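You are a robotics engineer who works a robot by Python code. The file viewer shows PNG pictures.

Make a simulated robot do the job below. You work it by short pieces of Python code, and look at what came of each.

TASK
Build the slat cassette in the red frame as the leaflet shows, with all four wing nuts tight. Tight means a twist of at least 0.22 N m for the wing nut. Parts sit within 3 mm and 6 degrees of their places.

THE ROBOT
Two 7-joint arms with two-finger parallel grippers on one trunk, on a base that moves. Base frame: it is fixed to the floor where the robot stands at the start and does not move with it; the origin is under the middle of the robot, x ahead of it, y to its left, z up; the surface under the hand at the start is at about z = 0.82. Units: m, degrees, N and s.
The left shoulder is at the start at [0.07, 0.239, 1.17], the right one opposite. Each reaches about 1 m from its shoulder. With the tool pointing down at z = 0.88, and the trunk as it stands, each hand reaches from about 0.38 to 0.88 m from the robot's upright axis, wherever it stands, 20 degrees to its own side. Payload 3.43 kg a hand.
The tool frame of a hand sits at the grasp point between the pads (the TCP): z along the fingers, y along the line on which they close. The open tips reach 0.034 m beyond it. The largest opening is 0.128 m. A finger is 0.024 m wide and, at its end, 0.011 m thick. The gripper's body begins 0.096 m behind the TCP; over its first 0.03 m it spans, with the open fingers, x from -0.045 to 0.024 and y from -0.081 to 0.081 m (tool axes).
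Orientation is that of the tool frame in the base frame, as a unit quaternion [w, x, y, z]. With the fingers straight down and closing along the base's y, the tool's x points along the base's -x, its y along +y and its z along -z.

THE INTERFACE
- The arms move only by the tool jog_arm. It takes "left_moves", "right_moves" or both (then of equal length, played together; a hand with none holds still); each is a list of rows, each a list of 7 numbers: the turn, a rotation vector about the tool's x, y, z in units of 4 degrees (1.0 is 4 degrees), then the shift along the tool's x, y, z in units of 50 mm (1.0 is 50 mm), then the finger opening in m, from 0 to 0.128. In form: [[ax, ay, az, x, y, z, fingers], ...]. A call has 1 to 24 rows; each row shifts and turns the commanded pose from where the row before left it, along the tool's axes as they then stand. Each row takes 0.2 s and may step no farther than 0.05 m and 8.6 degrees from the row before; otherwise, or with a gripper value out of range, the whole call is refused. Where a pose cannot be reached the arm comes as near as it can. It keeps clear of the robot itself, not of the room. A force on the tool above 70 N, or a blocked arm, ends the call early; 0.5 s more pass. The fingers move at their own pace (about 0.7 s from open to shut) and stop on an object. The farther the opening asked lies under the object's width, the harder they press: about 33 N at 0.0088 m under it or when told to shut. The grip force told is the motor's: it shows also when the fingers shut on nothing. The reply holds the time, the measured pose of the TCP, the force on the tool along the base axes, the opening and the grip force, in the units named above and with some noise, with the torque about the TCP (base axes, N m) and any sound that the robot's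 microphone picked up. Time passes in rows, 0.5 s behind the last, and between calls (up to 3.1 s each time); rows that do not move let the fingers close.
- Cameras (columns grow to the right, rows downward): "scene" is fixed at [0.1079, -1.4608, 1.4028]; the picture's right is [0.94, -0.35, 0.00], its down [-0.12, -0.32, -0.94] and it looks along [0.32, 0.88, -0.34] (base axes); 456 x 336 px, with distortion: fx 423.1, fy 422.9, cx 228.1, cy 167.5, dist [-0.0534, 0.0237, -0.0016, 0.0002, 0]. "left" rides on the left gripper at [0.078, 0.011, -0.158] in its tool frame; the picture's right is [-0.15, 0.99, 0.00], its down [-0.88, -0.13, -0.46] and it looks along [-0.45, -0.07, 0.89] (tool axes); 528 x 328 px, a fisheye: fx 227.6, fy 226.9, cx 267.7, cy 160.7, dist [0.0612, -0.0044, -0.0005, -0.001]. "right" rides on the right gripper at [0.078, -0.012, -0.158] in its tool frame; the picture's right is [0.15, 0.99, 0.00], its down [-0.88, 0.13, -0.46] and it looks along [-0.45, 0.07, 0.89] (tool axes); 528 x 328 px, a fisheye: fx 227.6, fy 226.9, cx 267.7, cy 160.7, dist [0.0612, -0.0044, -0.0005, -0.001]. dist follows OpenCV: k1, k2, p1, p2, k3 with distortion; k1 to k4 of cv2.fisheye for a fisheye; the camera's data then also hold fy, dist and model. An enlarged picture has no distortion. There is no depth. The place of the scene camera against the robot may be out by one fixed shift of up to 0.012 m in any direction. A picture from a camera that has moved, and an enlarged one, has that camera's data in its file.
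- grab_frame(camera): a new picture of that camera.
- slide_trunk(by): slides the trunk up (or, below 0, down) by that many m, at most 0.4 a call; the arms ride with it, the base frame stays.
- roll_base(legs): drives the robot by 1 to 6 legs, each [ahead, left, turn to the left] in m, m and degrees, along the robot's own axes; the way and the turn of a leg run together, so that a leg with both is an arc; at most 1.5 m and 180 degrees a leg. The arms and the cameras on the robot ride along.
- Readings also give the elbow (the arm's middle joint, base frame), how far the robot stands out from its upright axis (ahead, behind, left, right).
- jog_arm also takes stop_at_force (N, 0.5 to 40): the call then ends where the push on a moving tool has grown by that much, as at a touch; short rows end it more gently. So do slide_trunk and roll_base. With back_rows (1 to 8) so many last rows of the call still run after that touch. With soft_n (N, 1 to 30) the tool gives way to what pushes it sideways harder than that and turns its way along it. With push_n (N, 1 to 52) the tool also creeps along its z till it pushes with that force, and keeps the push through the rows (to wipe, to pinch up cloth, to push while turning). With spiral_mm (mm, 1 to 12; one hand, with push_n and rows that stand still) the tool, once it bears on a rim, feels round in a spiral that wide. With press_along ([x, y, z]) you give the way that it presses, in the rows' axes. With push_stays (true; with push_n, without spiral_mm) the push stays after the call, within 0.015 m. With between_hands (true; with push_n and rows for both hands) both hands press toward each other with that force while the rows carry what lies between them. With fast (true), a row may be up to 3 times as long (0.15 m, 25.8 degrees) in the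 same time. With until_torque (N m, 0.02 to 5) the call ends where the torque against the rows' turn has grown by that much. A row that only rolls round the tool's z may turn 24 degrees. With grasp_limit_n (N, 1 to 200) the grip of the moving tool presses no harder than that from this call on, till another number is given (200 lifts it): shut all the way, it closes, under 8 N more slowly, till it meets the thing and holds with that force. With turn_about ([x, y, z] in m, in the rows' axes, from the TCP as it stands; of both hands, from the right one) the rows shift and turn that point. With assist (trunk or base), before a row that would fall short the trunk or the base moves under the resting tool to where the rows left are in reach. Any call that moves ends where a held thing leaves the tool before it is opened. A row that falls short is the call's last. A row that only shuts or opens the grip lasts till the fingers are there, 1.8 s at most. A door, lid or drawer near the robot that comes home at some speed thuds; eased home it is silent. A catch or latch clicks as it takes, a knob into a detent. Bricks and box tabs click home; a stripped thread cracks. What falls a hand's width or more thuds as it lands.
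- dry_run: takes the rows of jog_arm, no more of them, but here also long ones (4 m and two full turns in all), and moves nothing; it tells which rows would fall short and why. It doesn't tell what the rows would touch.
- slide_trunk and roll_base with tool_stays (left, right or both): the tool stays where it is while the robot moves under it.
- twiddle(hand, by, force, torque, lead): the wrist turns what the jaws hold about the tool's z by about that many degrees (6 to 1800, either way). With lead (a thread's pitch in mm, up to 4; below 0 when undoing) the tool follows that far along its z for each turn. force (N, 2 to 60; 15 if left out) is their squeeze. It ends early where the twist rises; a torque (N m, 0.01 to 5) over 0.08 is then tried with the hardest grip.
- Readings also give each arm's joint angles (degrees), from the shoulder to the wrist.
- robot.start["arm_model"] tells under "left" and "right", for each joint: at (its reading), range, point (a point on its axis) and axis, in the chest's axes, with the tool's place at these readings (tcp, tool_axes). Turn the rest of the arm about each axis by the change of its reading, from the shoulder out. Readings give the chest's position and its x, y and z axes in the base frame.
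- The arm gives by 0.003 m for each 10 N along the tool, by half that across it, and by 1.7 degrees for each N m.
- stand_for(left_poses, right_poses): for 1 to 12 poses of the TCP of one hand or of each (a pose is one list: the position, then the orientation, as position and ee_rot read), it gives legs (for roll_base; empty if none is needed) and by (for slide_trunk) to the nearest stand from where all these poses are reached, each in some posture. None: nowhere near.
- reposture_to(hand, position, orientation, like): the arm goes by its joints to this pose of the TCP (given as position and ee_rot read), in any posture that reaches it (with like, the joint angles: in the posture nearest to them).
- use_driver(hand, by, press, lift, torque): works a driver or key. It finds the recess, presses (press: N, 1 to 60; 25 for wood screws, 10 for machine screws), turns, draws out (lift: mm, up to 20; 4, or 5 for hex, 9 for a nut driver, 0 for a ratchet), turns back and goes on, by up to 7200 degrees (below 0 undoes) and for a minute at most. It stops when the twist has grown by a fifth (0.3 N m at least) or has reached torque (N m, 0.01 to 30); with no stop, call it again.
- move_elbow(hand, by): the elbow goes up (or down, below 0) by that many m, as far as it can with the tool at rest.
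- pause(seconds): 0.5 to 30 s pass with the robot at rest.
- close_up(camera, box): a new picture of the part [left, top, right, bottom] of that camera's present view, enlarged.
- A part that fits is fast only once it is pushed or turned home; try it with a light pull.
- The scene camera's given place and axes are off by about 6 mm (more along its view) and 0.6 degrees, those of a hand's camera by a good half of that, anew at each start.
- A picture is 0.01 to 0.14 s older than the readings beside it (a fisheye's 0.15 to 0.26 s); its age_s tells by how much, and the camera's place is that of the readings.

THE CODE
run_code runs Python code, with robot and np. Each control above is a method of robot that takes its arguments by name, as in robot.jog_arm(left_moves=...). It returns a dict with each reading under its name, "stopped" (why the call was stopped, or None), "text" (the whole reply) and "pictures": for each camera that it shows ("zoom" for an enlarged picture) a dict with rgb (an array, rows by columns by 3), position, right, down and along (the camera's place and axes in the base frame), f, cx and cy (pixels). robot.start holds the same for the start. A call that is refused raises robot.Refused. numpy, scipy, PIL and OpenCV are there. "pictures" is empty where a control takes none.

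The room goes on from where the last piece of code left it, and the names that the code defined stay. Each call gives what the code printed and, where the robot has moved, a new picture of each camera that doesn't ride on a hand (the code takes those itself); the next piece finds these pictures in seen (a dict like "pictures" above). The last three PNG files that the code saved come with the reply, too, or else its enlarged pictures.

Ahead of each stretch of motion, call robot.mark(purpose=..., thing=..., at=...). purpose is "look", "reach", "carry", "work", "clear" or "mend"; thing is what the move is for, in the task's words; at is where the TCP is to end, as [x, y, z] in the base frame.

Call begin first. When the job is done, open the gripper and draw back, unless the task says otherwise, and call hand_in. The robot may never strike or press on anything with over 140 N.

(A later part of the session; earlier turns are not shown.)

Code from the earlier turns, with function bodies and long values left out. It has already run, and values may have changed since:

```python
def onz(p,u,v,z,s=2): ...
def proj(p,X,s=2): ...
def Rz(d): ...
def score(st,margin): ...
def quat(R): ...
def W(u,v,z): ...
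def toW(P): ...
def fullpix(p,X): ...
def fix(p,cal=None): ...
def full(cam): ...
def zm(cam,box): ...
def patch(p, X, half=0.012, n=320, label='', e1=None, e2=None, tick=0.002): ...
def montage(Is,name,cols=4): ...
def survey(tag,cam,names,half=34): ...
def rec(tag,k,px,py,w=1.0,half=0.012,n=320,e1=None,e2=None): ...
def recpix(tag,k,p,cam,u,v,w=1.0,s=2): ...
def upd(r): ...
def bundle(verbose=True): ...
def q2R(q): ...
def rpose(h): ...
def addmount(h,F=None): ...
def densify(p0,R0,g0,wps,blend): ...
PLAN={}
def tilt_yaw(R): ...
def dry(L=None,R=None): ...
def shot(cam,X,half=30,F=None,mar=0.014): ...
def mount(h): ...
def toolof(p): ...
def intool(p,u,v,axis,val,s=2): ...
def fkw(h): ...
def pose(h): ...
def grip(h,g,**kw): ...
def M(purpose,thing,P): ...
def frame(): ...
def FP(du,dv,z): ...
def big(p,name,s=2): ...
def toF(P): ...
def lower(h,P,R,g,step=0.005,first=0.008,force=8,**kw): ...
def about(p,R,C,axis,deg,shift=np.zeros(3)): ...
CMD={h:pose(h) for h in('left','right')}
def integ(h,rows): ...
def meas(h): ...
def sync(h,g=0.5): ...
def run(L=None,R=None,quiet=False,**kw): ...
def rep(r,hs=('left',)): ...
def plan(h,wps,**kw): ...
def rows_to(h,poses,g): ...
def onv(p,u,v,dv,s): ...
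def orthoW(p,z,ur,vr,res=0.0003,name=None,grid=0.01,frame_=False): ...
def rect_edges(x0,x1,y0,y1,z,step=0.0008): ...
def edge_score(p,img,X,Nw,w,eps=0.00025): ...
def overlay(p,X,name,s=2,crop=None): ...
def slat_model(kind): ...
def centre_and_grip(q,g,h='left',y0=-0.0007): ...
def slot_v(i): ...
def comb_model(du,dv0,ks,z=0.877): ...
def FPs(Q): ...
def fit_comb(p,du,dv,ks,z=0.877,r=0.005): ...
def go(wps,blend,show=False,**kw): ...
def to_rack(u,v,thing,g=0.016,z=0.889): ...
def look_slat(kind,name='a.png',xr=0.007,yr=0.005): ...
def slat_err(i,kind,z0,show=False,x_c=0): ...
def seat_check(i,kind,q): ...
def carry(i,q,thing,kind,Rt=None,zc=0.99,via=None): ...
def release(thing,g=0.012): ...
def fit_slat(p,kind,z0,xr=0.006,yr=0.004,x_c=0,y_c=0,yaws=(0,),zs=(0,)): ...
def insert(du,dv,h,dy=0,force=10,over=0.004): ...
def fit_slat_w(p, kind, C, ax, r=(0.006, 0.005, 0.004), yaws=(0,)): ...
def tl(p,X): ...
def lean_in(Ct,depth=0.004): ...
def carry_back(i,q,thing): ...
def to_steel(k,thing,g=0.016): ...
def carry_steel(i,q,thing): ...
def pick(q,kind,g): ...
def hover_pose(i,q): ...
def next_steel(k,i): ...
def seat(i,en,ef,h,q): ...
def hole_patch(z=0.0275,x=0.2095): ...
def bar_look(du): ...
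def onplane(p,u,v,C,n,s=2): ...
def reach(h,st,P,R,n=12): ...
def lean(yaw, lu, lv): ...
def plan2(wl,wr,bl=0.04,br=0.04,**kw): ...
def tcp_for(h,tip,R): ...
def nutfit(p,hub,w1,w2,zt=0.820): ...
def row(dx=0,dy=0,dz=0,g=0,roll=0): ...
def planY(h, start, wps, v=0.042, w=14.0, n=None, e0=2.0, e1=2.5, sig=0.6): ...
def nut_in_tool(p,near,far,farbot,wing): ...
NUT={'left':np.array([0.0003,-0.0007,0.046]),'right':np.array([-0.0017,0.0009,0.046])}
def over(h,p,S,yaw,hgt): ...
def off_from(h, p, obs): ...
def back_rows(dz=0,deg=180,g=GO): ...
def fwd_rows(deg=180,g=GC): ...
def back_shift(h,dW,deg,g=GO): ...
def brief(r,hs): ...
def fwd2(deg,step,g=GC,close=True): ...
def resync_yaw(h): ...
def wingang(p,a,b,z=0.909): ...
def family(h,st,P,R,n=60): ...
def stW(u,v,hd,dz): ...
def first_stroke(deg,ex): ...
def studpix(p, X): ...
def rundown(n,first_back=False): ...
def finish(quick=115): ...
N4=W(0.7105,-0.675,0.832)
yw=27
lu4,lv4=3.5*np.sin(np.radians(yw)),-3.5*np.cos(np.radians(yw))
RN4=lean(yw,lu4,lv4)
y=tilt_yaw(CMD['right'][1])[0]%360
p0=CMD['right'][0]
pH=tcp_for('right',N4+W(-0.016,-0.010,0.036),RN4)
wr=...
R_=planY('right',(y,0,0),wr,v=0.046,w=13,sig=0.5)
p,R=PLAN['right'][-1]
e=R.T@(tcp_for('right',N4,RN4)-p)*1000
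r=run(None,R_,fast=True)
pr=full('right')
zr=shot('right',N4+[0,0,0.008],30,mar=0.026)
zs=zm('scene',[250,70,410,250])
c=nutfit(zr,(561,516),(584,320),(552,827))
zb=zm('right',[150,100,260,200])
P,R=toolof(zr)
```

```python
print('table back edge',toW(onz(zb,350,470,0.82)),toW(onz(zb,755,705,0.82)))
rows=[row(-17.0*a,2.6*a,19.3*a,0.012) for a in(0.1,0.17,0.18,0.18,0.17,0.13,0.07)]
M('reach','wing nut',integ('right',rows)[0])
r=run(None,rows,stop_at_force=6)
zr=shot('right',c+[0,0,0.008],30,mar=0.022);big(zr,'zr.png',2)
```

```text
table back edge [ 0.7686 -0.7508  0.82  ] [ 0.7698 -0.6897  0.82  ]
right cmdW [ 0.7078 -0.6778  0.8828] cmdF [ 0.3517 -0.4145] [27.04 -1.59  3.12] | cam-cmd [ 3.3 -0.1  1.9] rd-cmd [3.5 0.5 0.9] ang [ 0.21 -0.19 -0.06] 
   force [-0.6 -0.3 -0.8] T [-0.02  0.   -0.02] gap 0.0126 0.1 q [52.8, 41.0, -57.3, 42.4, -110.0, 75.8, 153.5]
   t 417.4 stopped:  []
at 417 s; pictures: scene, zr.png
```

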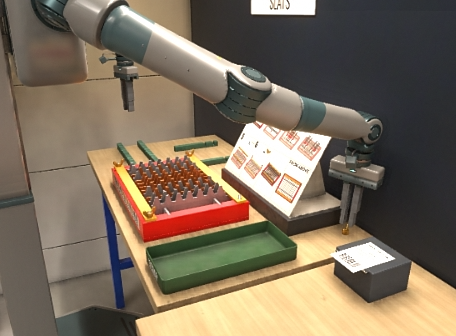

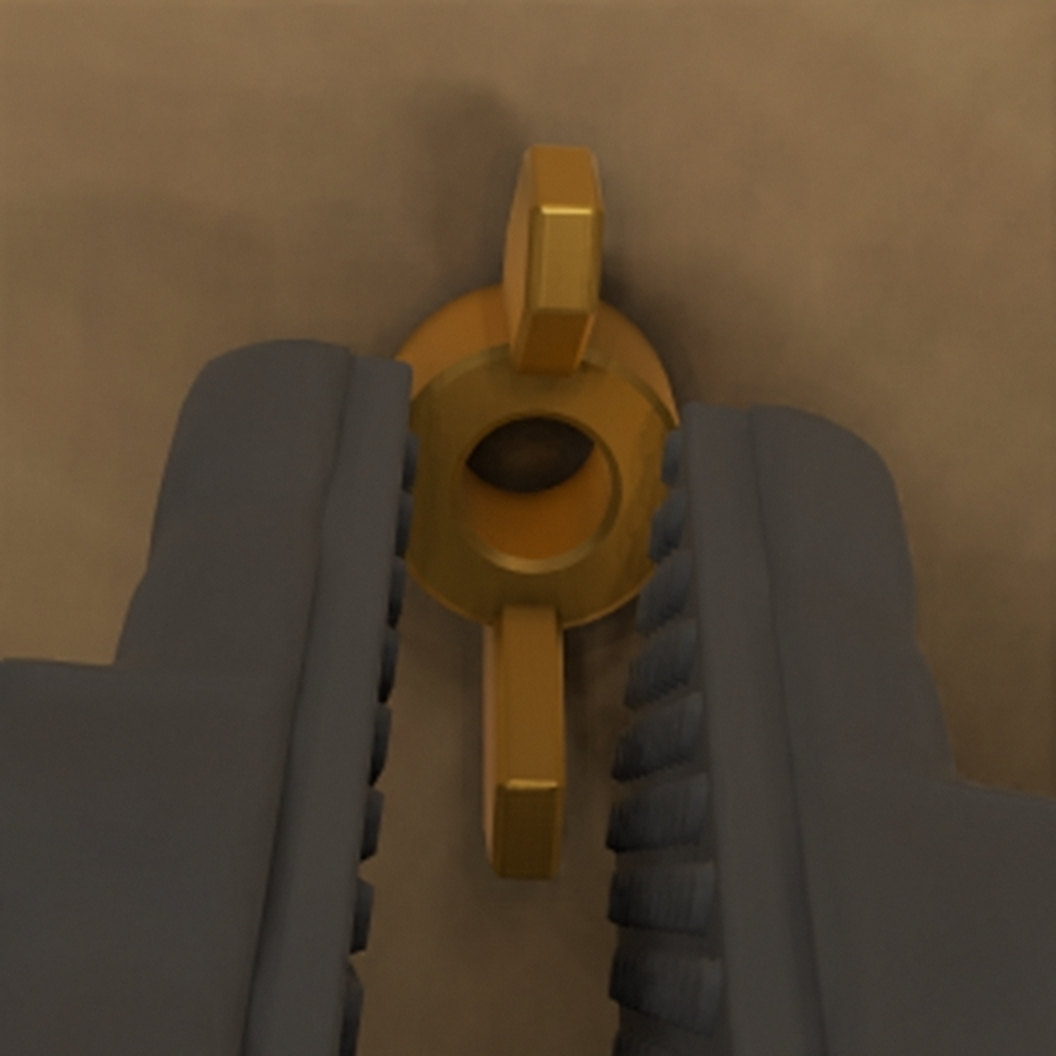

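```python
c=nutfit(zr,(539,492),(563,259),(526,830))
t=tl(zr,c);wm=(tl(zr,onz(zr,563,259,0.8435))+tl(zr,onz(zr,526,830,0.8435)))/2
e=((t[:2]+wm[:2])/2-np.array([-0.0015,0.0008]))*1000;print('corr',e,'depth',(t[2]-0.034)*1000)
D=(t[2]-0.034)*1000
Rr=[row(e[0]*0.5,e[1]*0.5,4,0.012),row(0,0,4.5,0.009),row(0,0,4,0.009),row(0,0,D-2.5-12.5,0.009)]+[row(0,0,0.9,0.009)]*9
M('reach','wing nut',CMD['right'][0]-[0,0,D/1000])
r=run(None,Rr,stop_at_force=3)
if r['stopped'] and abs(CMD['right'][0][2]-0.866)<0.003:
    r=run(None,[row(g=0)])
zr=shot('right',c+[0,0,0.008],30,mar=0.022);big(zr,'zr.png',2)
zs=shot('scene',c+[0,0,0.01],18);big(zs,'zs.png',2)
```

```text
hubW [ 0.7105 -0.6722  0.832 ] wingsW [ 0.7102 -0.6729  0.8435] span 0.0334 
 tool hub [-2.3  2.1 52.9] w1 [15.   0.9 41.3] w2 [-18.3   3.7  41.4]
corr [-0.4882  1.3786] depth 18.86832162384841
right cmdW [ 0.7072 -0.6762  0.8663] cmdF [ 0.3512 -0.4129] [27.04 -1.59  3.12] | cam-cmd [4.3 0.  0.2] rd-cmd [ 3.5 -0.5 -0.4] ang [ 0.28 -0.26 -0.12] 
   force [-1.2  0.8  1.3] T [-0.05  0.02 -0.01] gap 0.0087 0.1 q [52.6, 39.0, -57.5, 38.3, -110.1, 74.0, 151.5]
   t 419.5 stopped: stopped in row 8 (right hand): the force on the tool changed by as much as was asked; the  []
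right cmdW [ 0.7072 -0.6762  0.8663] cmdF [ 0.3512 -0.4129] [27.04 -1.59  3.12] | cam-cmd [ 3.2  1.4 -0.8] rd-cmd [ 3.   1.  -0.1] ang [ 0.29  0.19 -0.35] 
   force [0.4 1.1 2.7] T [ 0.03 -0.05  0.04] gap 0.0032 32.9 q [52.1, 39.6, -57.5, 40.0, -110.3, 73.6, 152.6]
   t 420.6 stopped:  []
at 421 s; pictures: scene, zr.png, zs.png
```

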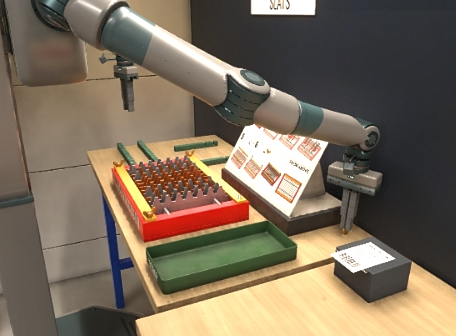

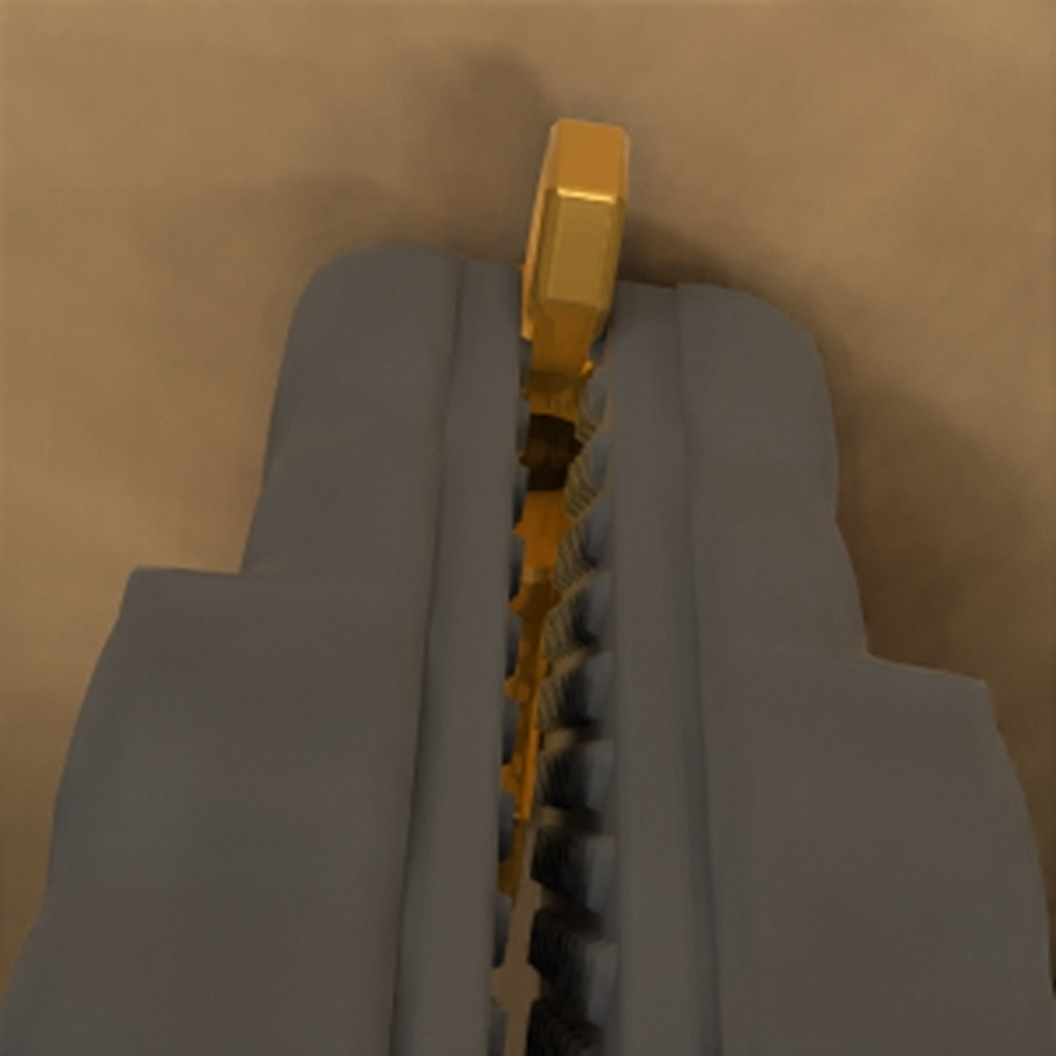

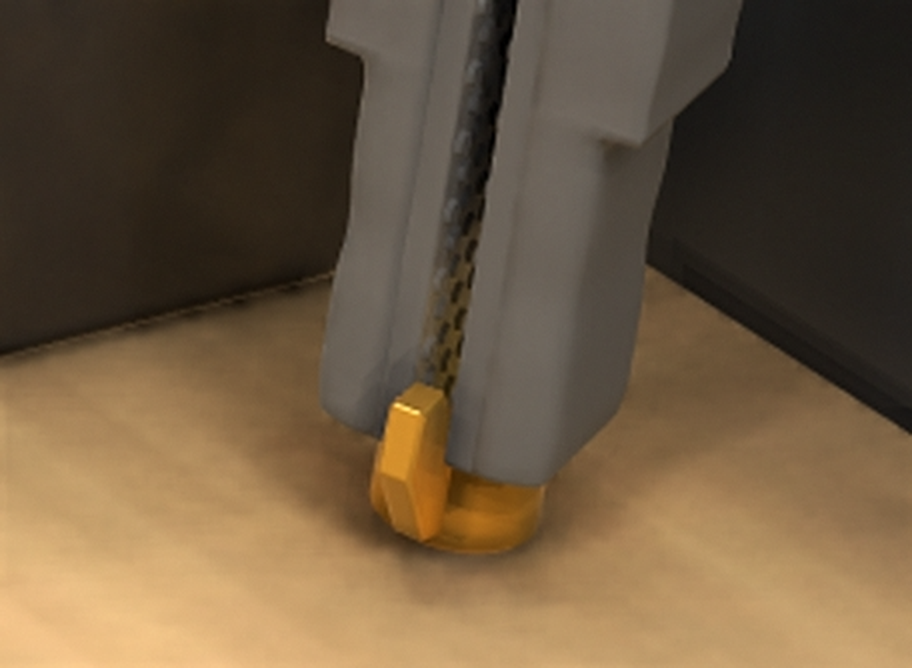

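```python
sFR=W(0.4873,-0.4730,0.900)
wr=[(W(0.698,-0.688,0.91),32,lu4,lv4,0),(W(0.60,-0.71,0.97),105,0,-1,0),(W(0.52,-0.63,0.99),220,0,0,0),(W(0.497,-0.51,0.99),345,0,0,0),(sFR+W(0.008,-0.020,0.072),365,0,0,0)]
R_=planY('right',(27,lu4,lv4),wr,v=0.036,w=19,sig=0.5)
print(np.array([np.r_[toW(p),tilt_yaw(R)] for p,R in PLAN['right']]).round(3))
d=dry(None,R_)
if 'every row' in d['text'] and len(R_)<=24:
    M('carry','wing nut',PLAN['right'][-1][0])
    r=run(None,R_,fast=True);print(toW(r['right_elbow']))
    zr=shot('right',sFR+[0,0,0.01],40,mar=0.035);big(zr,'zr.png',2)
    zs=shot('scene',sFR+[0,0,0.02],24);big(zs,'zs.png',2)
```

```text
[[   0.705   -0.679    0.875   28.112   -1.587    3.115]
 [   0.698   -0.685    0.899   32.236   -1.553    3.069]
 [   0.681   -0.692    0.92    44.867   -1.307    2.742]
 [   0.657   -0.697    0.935   62.527   -0.924    2.232]
 [   0.633   -0.703    0.95    80.534   -0.533    1.71 ]
 [   0.61    -0.707    0.964   98.544   -0.171    1.216]
 [   0.592   -0.701    0.972  116.55    -0.011    0.91 ]
 [   0.579   -0.689    0.975  134.554   -0.       0.743]
 [   0.567   -0.677    0.978  152.557   -0.       0.586]
 [   0.554   -0.664    0.981  170.56    -0.       0.43 ]
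 [   0.542   -0.652    0.985 -171.435   -0.       0.273]
 [   0.53    -0.639    0.988 -153.431   -0.       0.12 ]
 [   0.52    -0.625    0.99  -135.426   -0.       0.017]
 [   0.516   -0.608    0.99  -117.422   -0.       0.   ]
 [   0.513   -0.591    0.99   -99.417    0.      -0.   ]
 [   0.509   -0.574    0.99   -81.413    0.      -0.   ]
 [   0.506   -0.556    0.99   -63.408    0.      -0.   ]
 [   0.503   -0.539    0.99   -45.404    0.      -0.   ]
 [   0.499   -0.522    0.99   -27.399    0.      -0.   ]
 [   0.497   -0.506    0.984  -10.124    0.       0.   ]
 [   0.496   -0.496    0.975    1.039    0.       0.   ]
 [   0.495   -0.493    0.972    5.       0.       0.   ]]
22 rows; every row is in reach
right cmdW [ 0.4953 -0.493   0.972 ] cmdF [ 0.1388 -0.2303] [ 5.  0. -0.] | cam-cmd [ 0.6  0.3 -1.7] rd-cmd [ 2.4 -1.2 -0.1] ang [ 0.14 -0.11  0.13] 
   force [ 0.5 -0.3 -1. ] T [ 0.02  0.01 -0.01] gap 0.0032 33.2 q [55.7, 60.7, -81.3, 117.7, -114.8, 78.7, -121.9]
   t 425.6 stopped:  []
[ 0.3182 -0.775   1.287 ]
at 426 s; pictures: scene, zr.png, zs.png
```

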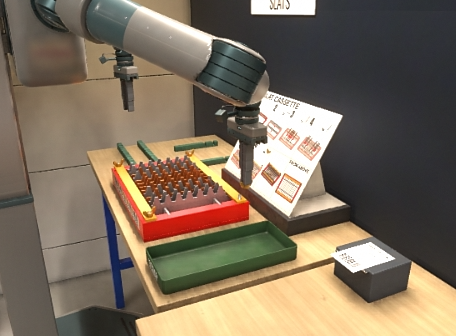

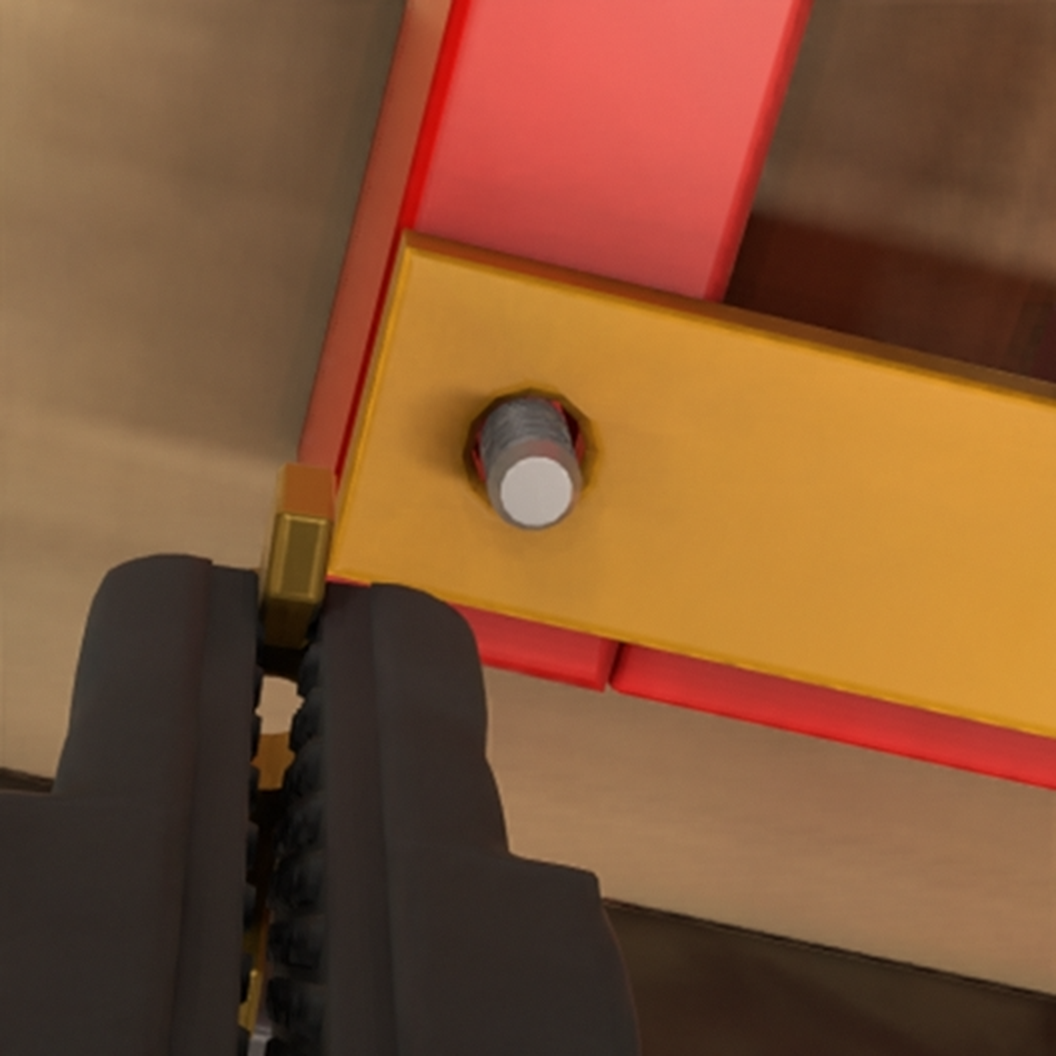

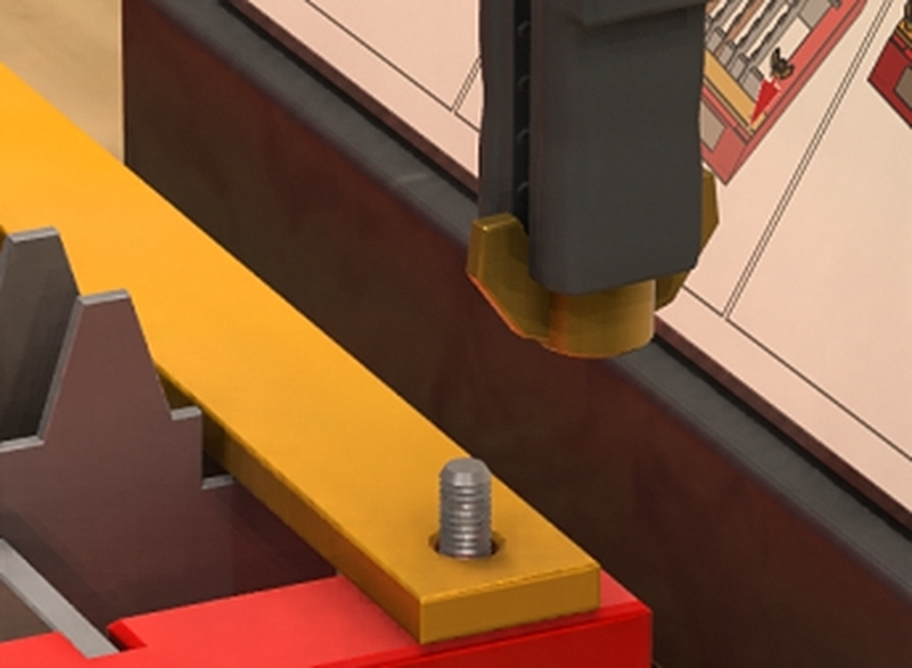

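```python
a,b,c,w=nut_in_tool(zr,(280,677),(268,797),(274,733),(298,557))
SR=onz(zr,536,492,0.900);print(' stud',toW(SR),(tl(zr,SR)*1000).round(1),'dia',np.linalg.norm(onz(zr,500,492,0.9)-onz(zr,572,492,0.9)))
oc=[toW(onz(zr,405,246,0.885)-SR)*1000,toW(onz(zr,327,575,0.885)-SR)*1000];print(' bar corners',oc)
nx=np.mean([a[0]-0.0044,w[0]-0.0172,c[0]+0.0049]);print('nut x',nx)
NUT['right']=np.array([nx,0.0009,0.046])
pR=over('right',zr,SR,8,0.004)
R_=planY('right',(5,0,0),[(pR+[0,0,0.006],8,0,0,0),(pR,8,0,0,0)],v=0.012,w=6,e0=1.5,e1=2)
M('carry','wing nut',pR)
r=run(None,R_)
zr=shot('right',SR+[0,0,0.01],36,mar=0.028);big(zr,'zr.png',2)
zs=shot('scene',sFR+[0,0,0.005],18);big(zs,'zs.png',2)
print(proj(zr,np.array([SR+W(*o/1000) for o in oc])))
```

```text
near [ 3.   1.2 34. ] far [-6.3  1.6 34. ] farbot [-6.1  1.9 46. ] wing [15.9  0.6 22.5]
 stud [ 0.4854 -0.4719  0.9   ] [ 8.4 21.4 70.3] dia 0.0059466755800564606
 bar corners [array([-13.8736, -14.2424, -15.    ]), array([ 15.9375, -13.7347, -15.    ])]
nut x -0.0012826387506403145
right cmdW [ 0.4837 -0.4733  0.9517] cmdF [ 0.1272 -0.2106] [ 8.  0. -0.] | cam-cmd [-0.3  1.1 -1.8] rd-cmd [ 0.3 -0.4 -0.2] ang [ 0.23 -0.11  0.07] 
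   force [0.1 0.6 0. ] T [-0.01 -0.02 -0.04] gap 0.0032 32.6 q [53.8, 58.2, -82.8, 118.2, -118.1, 78.3, -121.5]
   t 427.2 stopped:  []
[[399.9952 184.1185]
 [301.486  567.0193]]
at 427 s; pictures: scene, zr.png, zs.png
```

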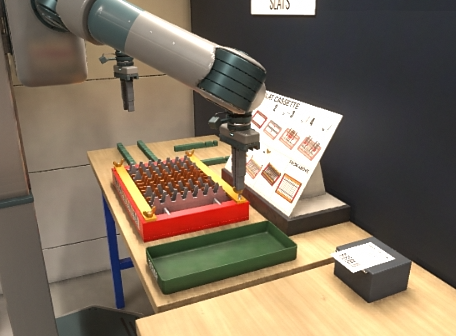

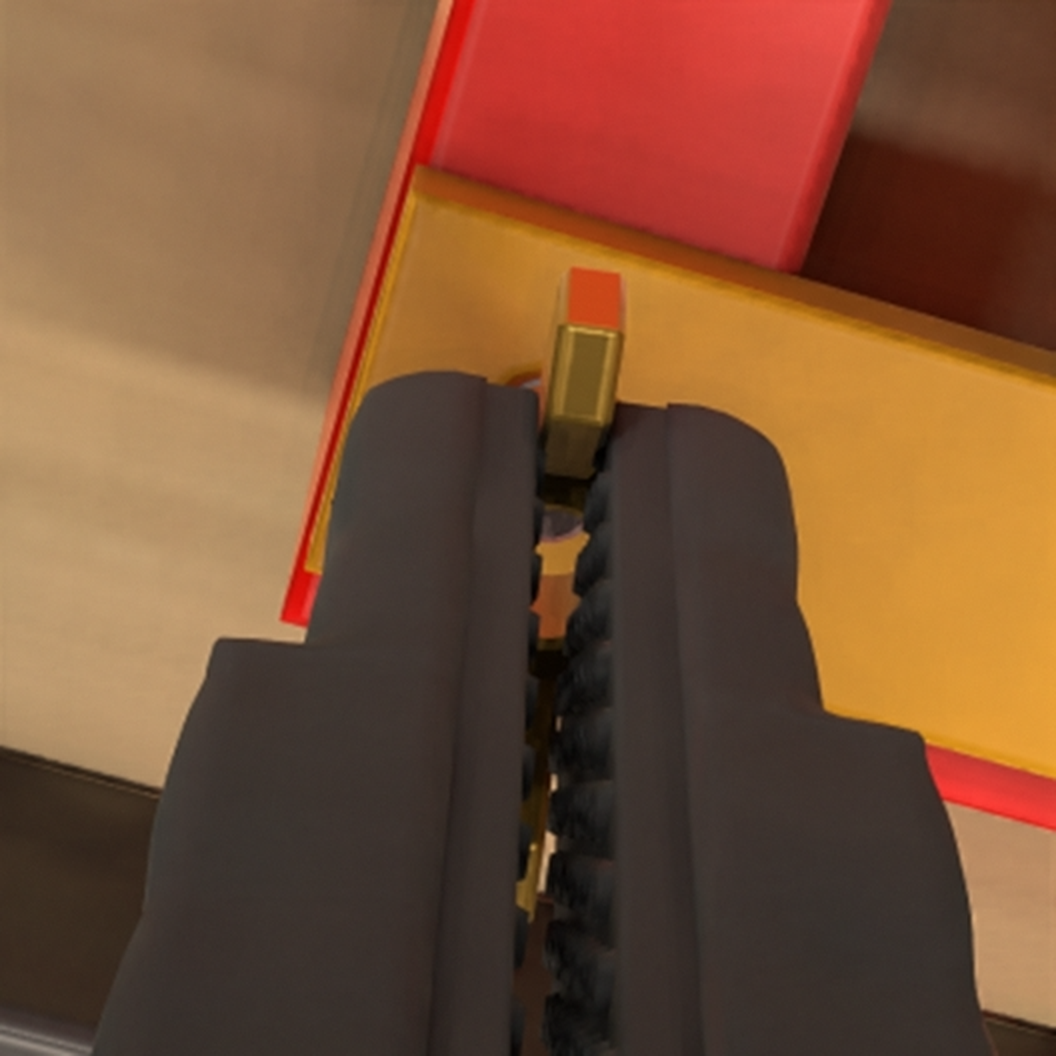

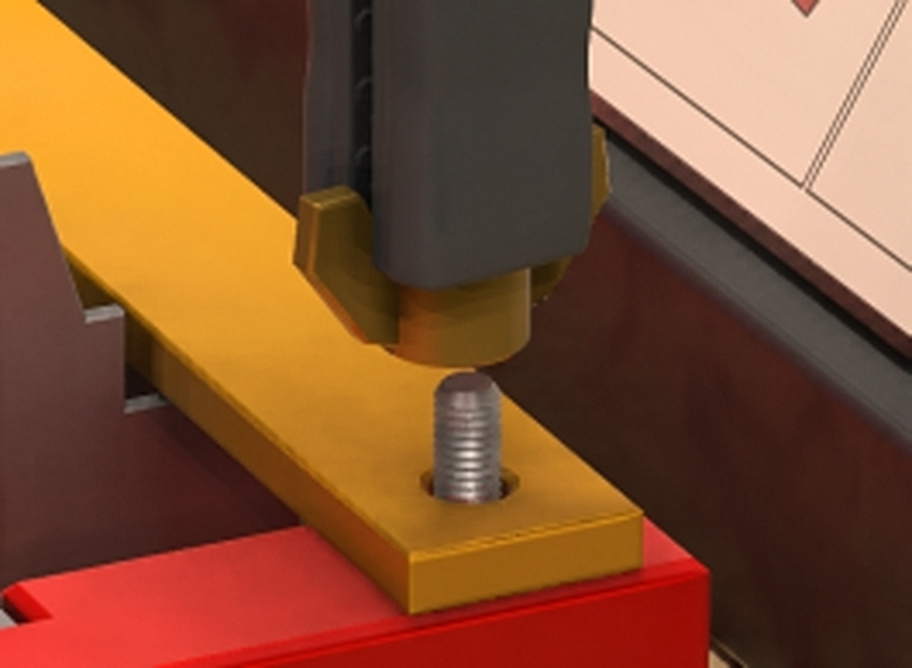

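```python
SR2,t=off_from('right',zr,[(414,191,0.885,oc[0]),(305,572,0.885,oc[1])])
print('far rim',(tl(zr,onz(zr,560,541,0.899))*1000).round(1))
t=t*1000;k=0.5;D=t[2]+8.7
M('carry','wing nut',CMD['right'][0]+[0,0,-D/1000])
Rr=[row(t[0]*k,t[1]*k,1.4),row(dz=1.8)]+[row(dz=(D-2.2-3.2)/3)]*3+[row(dz=0.9)]*8
r=run(None,Rr,stop_at_force=4)
zr=shot('right',SR+[0,0,0.01],36,mar=0.028);big(zr,'zr.png',2)
zs=shot('scene',sFR+[0,0,0.005],18);big(zs,'zs.png',2)
if r['stopped'] and meas('right')[0][2]<0.9385:
    r=first_stroke(250,0.0002)
    zs2=shot('scene',sFR+[0,0,0.005],18);big(zs2,'zs2.png',2)
```

```text
right stud - nut bottom, tool [-1.2 -0.3  4. ] W [ 1.2 -0.1 -4. ] studW [ 0.4857 -0.4712  0.9   ]
far rim [-5.6  2.  51. ]
right cmdW [ 0.4843 -0.4734  0.9374] cmdF [ 0.1278 -0.2107] [ 8.  0. -0.] | cam-cmd [ 1.7  0.2 -1.1] rd-cmd [ 1.5 -0.1  1.1] ang [0.35 0.06 0.03] 
   force [ 2.   0.5 -0.1] T [-0.03 -0.08  0.02] gap 0.0032 32.8 q [52.8, 57.6, -83.2, 116.7, -119.2, 77.0, -121.9]
   t 429.8 stopped: stopped in row 11 (right hand): the force on the tool changed by as much as was asked; the []
15 rows; every row is in reach
every row is in reach
right cmdW [ 0.484  -0.4732  0.9348] cmdF [ 0.1275 -0.2105] [118.   0.  -0.] | cam-cmd [ 3.3 -0.7  0.6] rd-cmd [ 1.8 -0.4  0.4] ang [ 0.38  0.3  -0.  ] 
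   force [ 3.7 -0.9  1.2] T [-0.07 -0.19  0.05] gap 0.0032 33.4 q [22.6, 47.5, -40.4, 116.5, -129.5, 98.1, 113.4]
   t 433.7 stopped:  []
[0.3056, -0.6986, 1.1475]
at 434 s; pictures: scene, zr.png, zs.png, zs2.png
```

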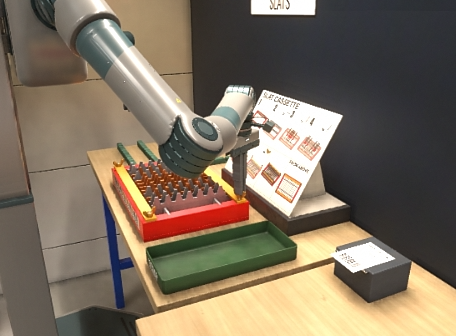

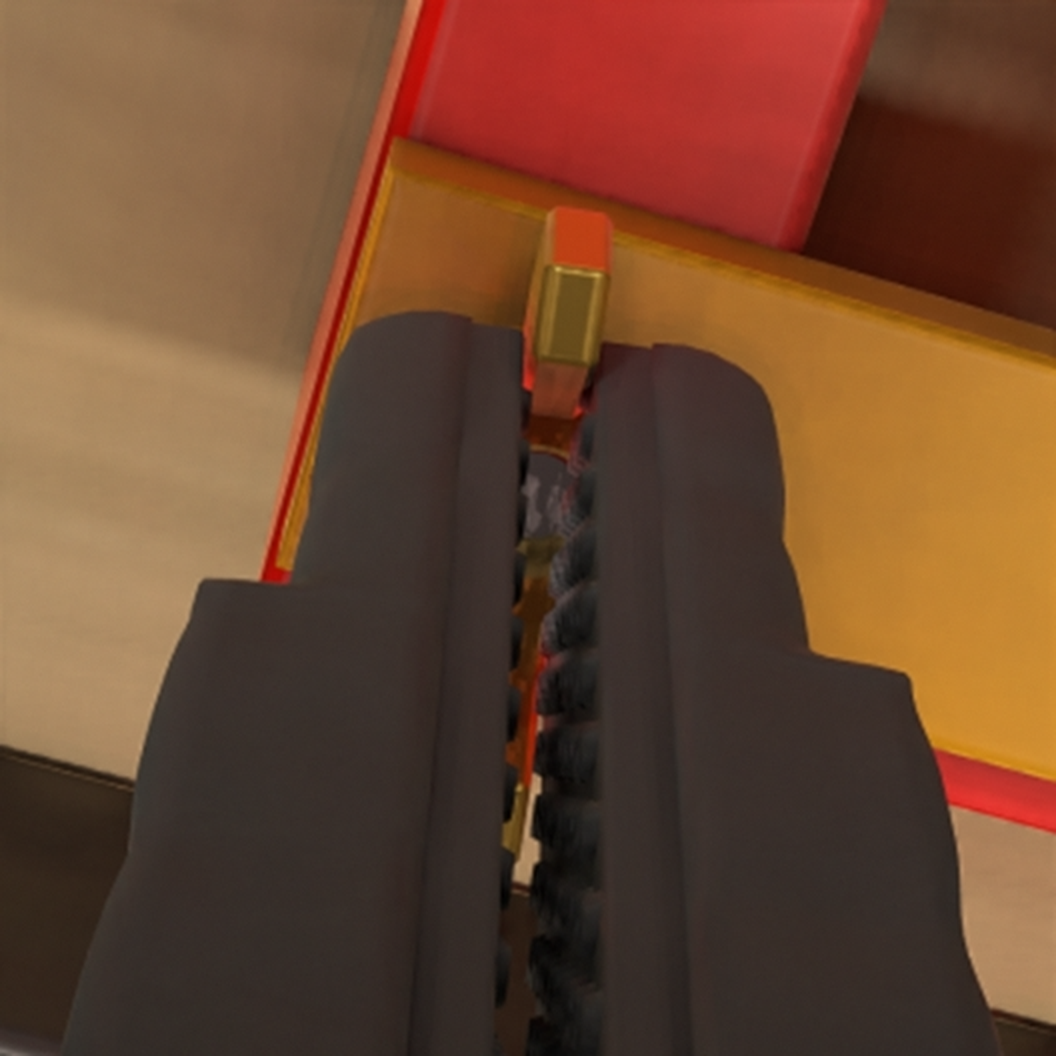

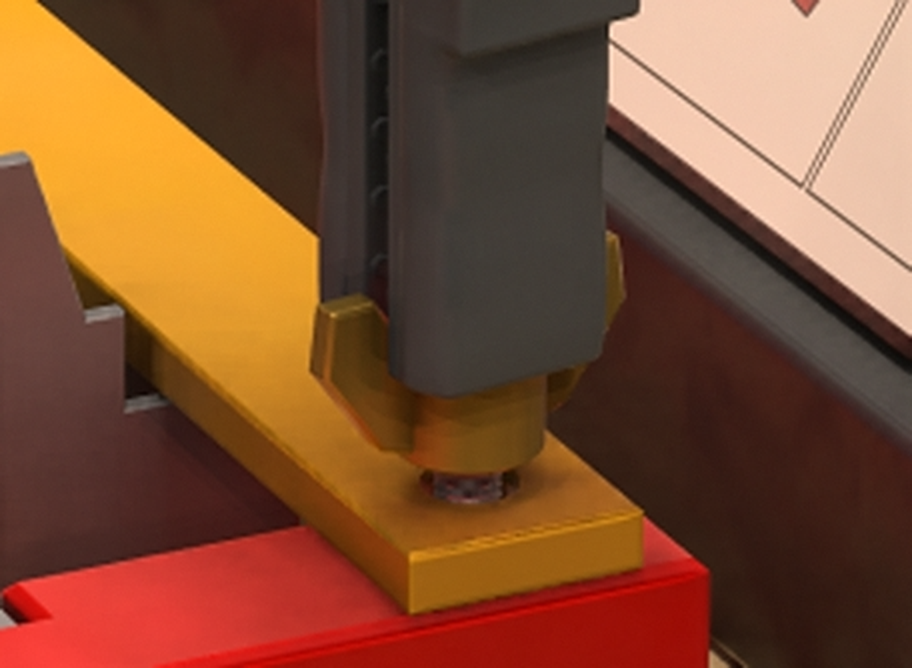

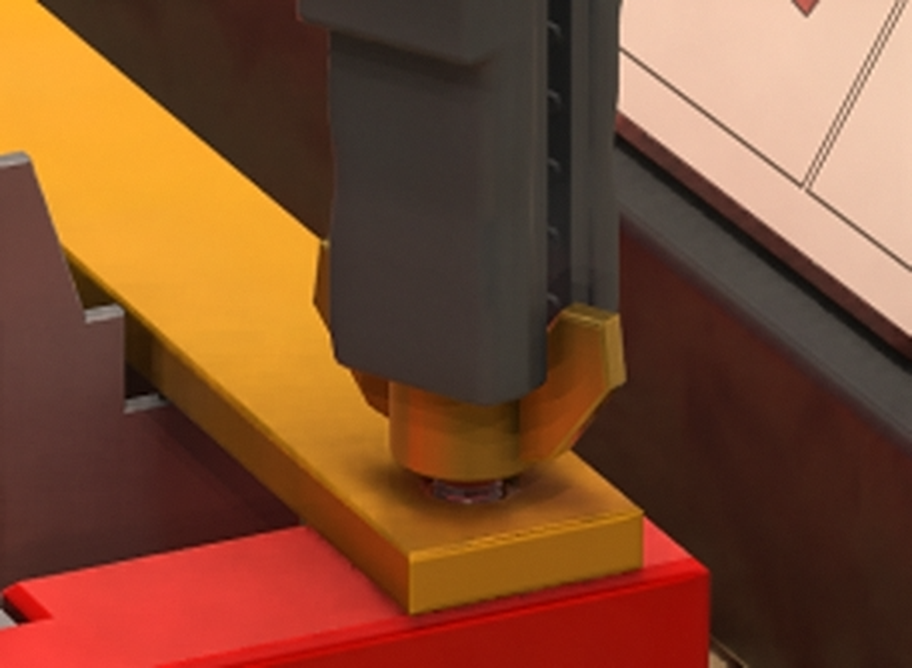

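```python
M('work','wing nut',CMD['right'][0]+W(0.0008,0,-0.0113))
r=run(None,back_shift('right',(0.8,0,-11.3),195),fast=True)
zr0=shot('right',SR,40,mar=0.035);big(zr0,'zr0.png',2)
if not r['stopped'] and np.linalg.norm(r['right_force'])<3:
    r=rundown(6)
zr=shot('right',SR,40,mar=0.035);big(zr,'zr.png',2)
zs=shot('scene',sFR+[0,0,0.005],18);big(zs,'zs.png',2)
```

```text
right cmdW [ 0.4848 -0.4732  0.9235] cmdF [ 0.1283 -0.2105] [-47.   0.   0.] | cam-cmd [1.4 2.3 0.3] rd-cmd [1.9 1.7 1. ] ang [ 0.38 -0.01 -0.21] 
   force [ 0.3 -0.3  0. ] T [-0.05  0.04  0.  ] gap 0.05 0.1 q [45.2, 56.0, -74.6, 115.2, -121.9, 80.2, -69.7]
   t 437.6 stopped:  []
t 440.5 right F[ 1.2  1.5 -0.6] Tz 0.02 gap 0.0165 grip 13 q7 99 
   elbow [ 0.259 -0.726  1.15 ]
t 446.2 right F[1.6 0.5 0.2] Tz 0.01 gap 0.0166 grip 13 q7 99 
   elbow [ 0.256 -0.726  1.149]
t 451.9 right F[2.5 3.  0.5] Tz 0.00 gap 0.0165 grip 14 q7 100 
   elbow [ 0.26  -0.73   1.153]
t 458.3 right F[-4.5 -0.6  0. ] Tz 0.04 gap 0.0171 grip 13 q7 99 
   elbow [ 0.257 -0.721  1.153]
t 464.8 right F[-3.4 -0.5  0.8] Tz 0.04 gap 0.0172 grip 13 q7 99 
   elbow [ 0.255 -0.727  1.152]
t 470.5 right F[0.3 1.3 0.5] Tz 0.04 gap 0.0169 grip 14 q7 100 
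   elbow [ 0.257 -0.724  1.153]
at 471 s; pictures: scene, zr0.png, zr.png, zs.png
```

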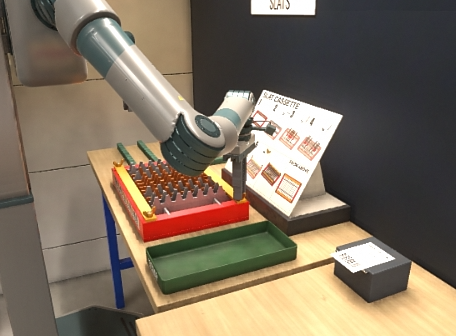

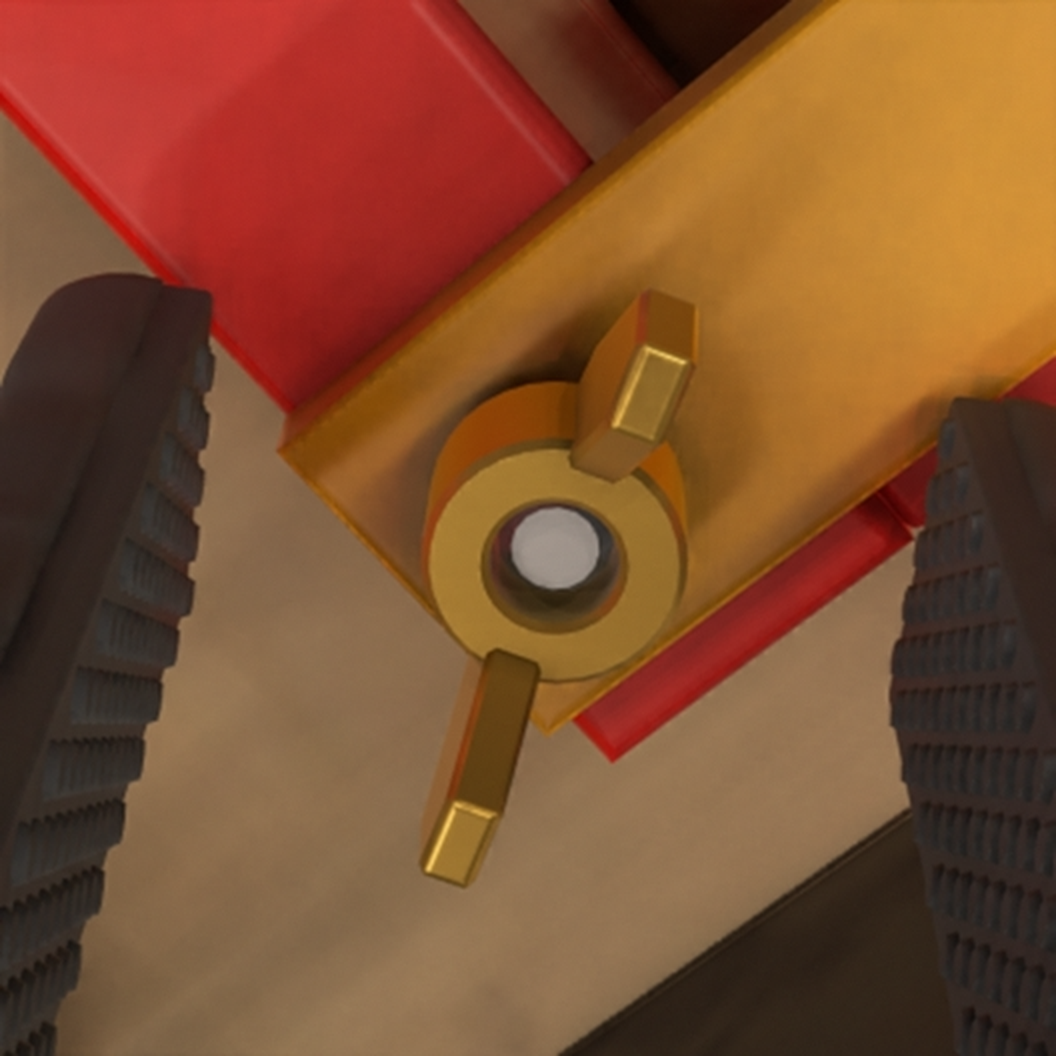

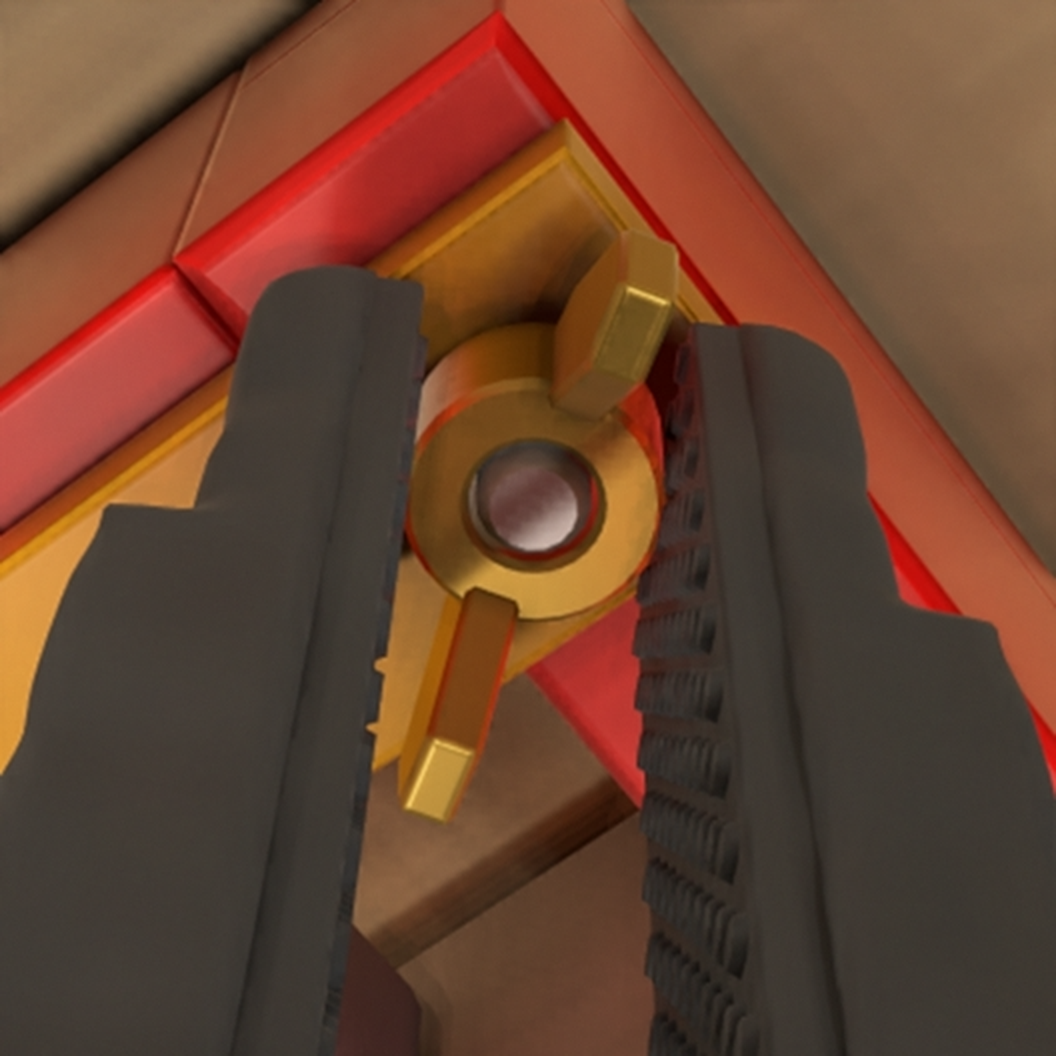

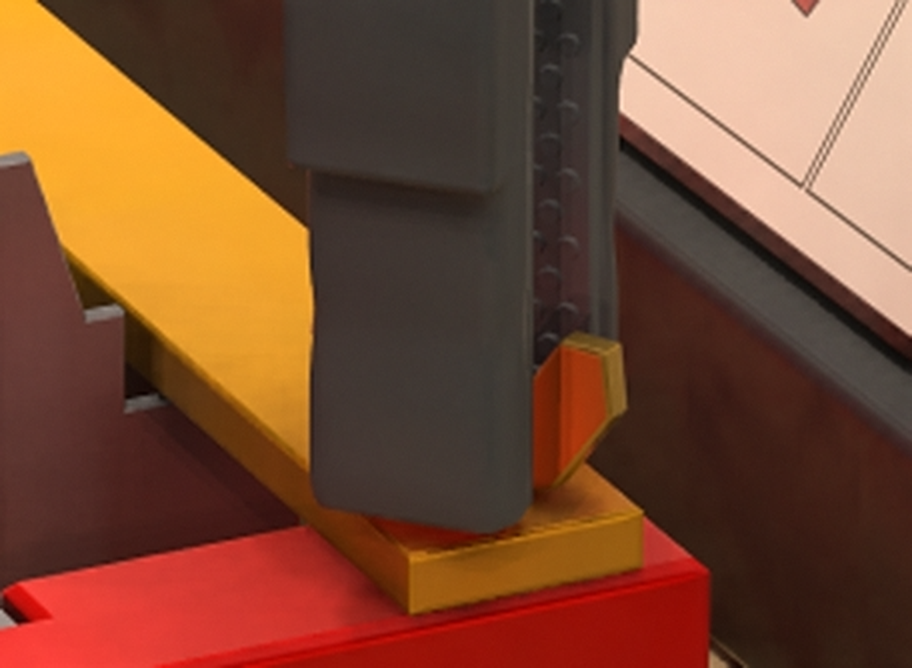

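```python
r=finish()
zr=shot('right',SR,40,mar=0.035);big(zr,'zr.png',2)
zs=shot('scene',sFR+[0,0,0.005],18);big(zs,'zs.png',2)
```

```text
t 478.8 right F[ 2.9 -0.7 -0.3] Tz 0.04 gap 0.0173 grip 14 q7 94 stopped in row 22 (right hand): the torque grew by the amount asked; the commanded pose is now the measured one
turned 172.8953345193883 []
t 479.9 right F[ 1.6  0.8 -0.1] Tz 0.35 gap 0.0175 grip 15 q7 96 
[0.05, 0.09, 0.35]
at 480 s; pictures: scene, zr.png, zs.png
```

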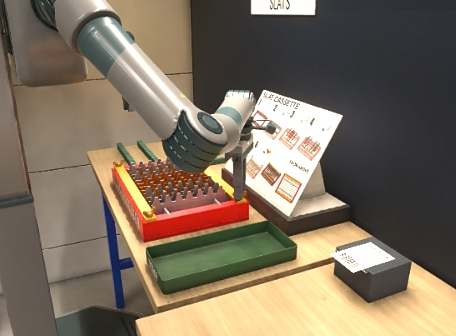

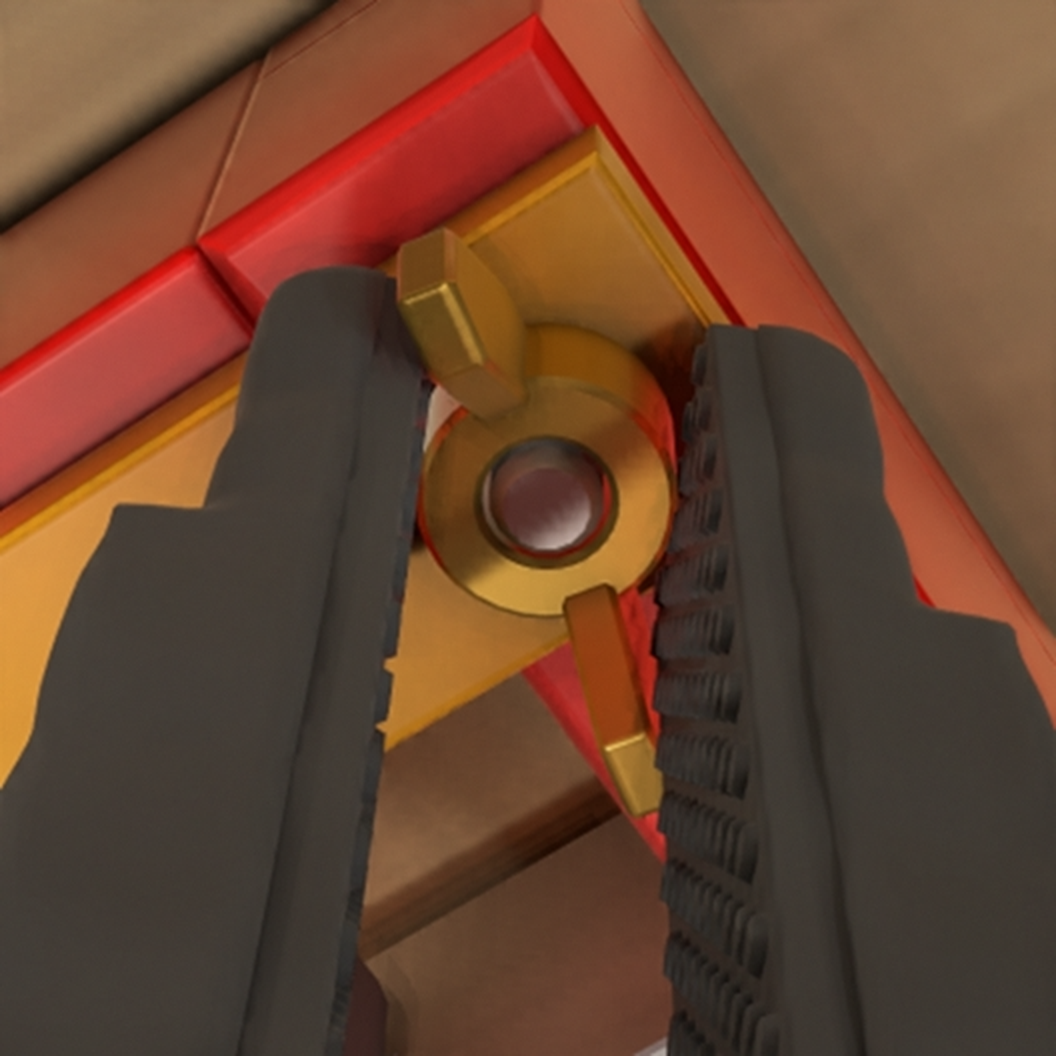

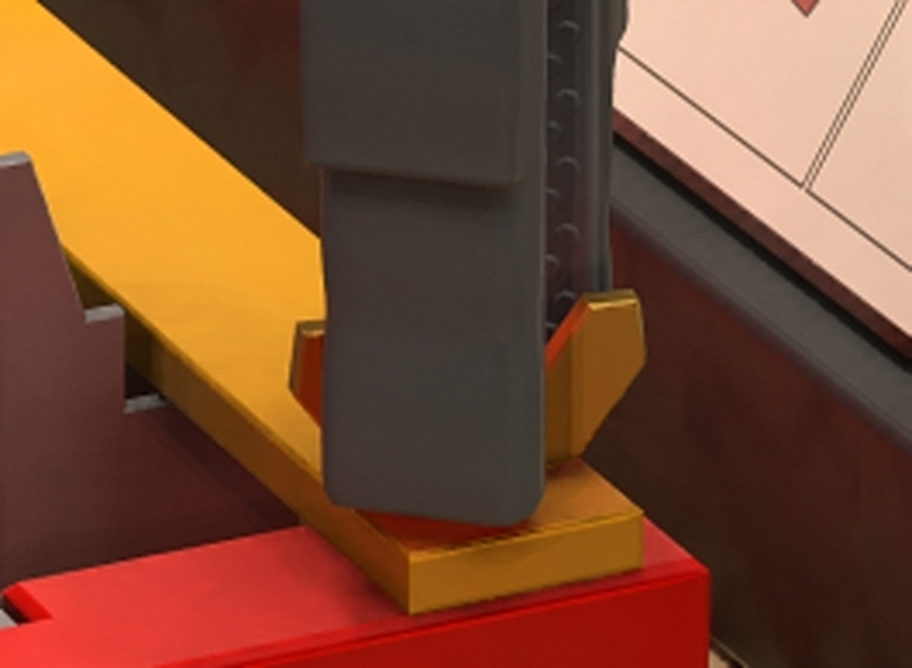

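```python
y=tilt_yaw(CMD['right'][1])[0]%360;p0=CMD['right'][0];pe=W(0.44,-0.58,1.11)
M('clear','slat cassette',pe);r=run(None,[row(g=0.035)],quiet=True)
R_=planY('right',(y,0,0),[(p0+W(0,0,0.06),y,0,0,0.04),(pe,y,0,0,0.06)],v=0.036,w=7,sig=0.45)
d=dry(None,R_)
if 'every row' in d['text']:
    r=run(None,R_)
    pr=full('right');big(pr,'r.png',2)
    zs=zm('scene',[100,130,270,250]);big(zs,'zs.png',2)
    pl=full('left');big(pl,'l.png',2)
```

```text
9 rows; every row is in reach
right cmdW [ 0.44 -0.58  1.11] cmdF [ 0.0837 -0.3174] [137.3   0.   -0. ] | cam-cmd [-1.9  0.6 -1.4] rd-cmd [-1.9 -0.1  0.4] ang [-0.02  0.15  0.07] 
   force [0.3 0.2 0.2] T [-0.01 -0.01  0.06] gap 0.0598 0.0 q [26.0, 73.3, -29.2, 131.9, -102.9, 98.1, 96.5]
   t 482.8 stopped:  []
at 483 s; pictures: scene, r.png, zs.png, l.png
```

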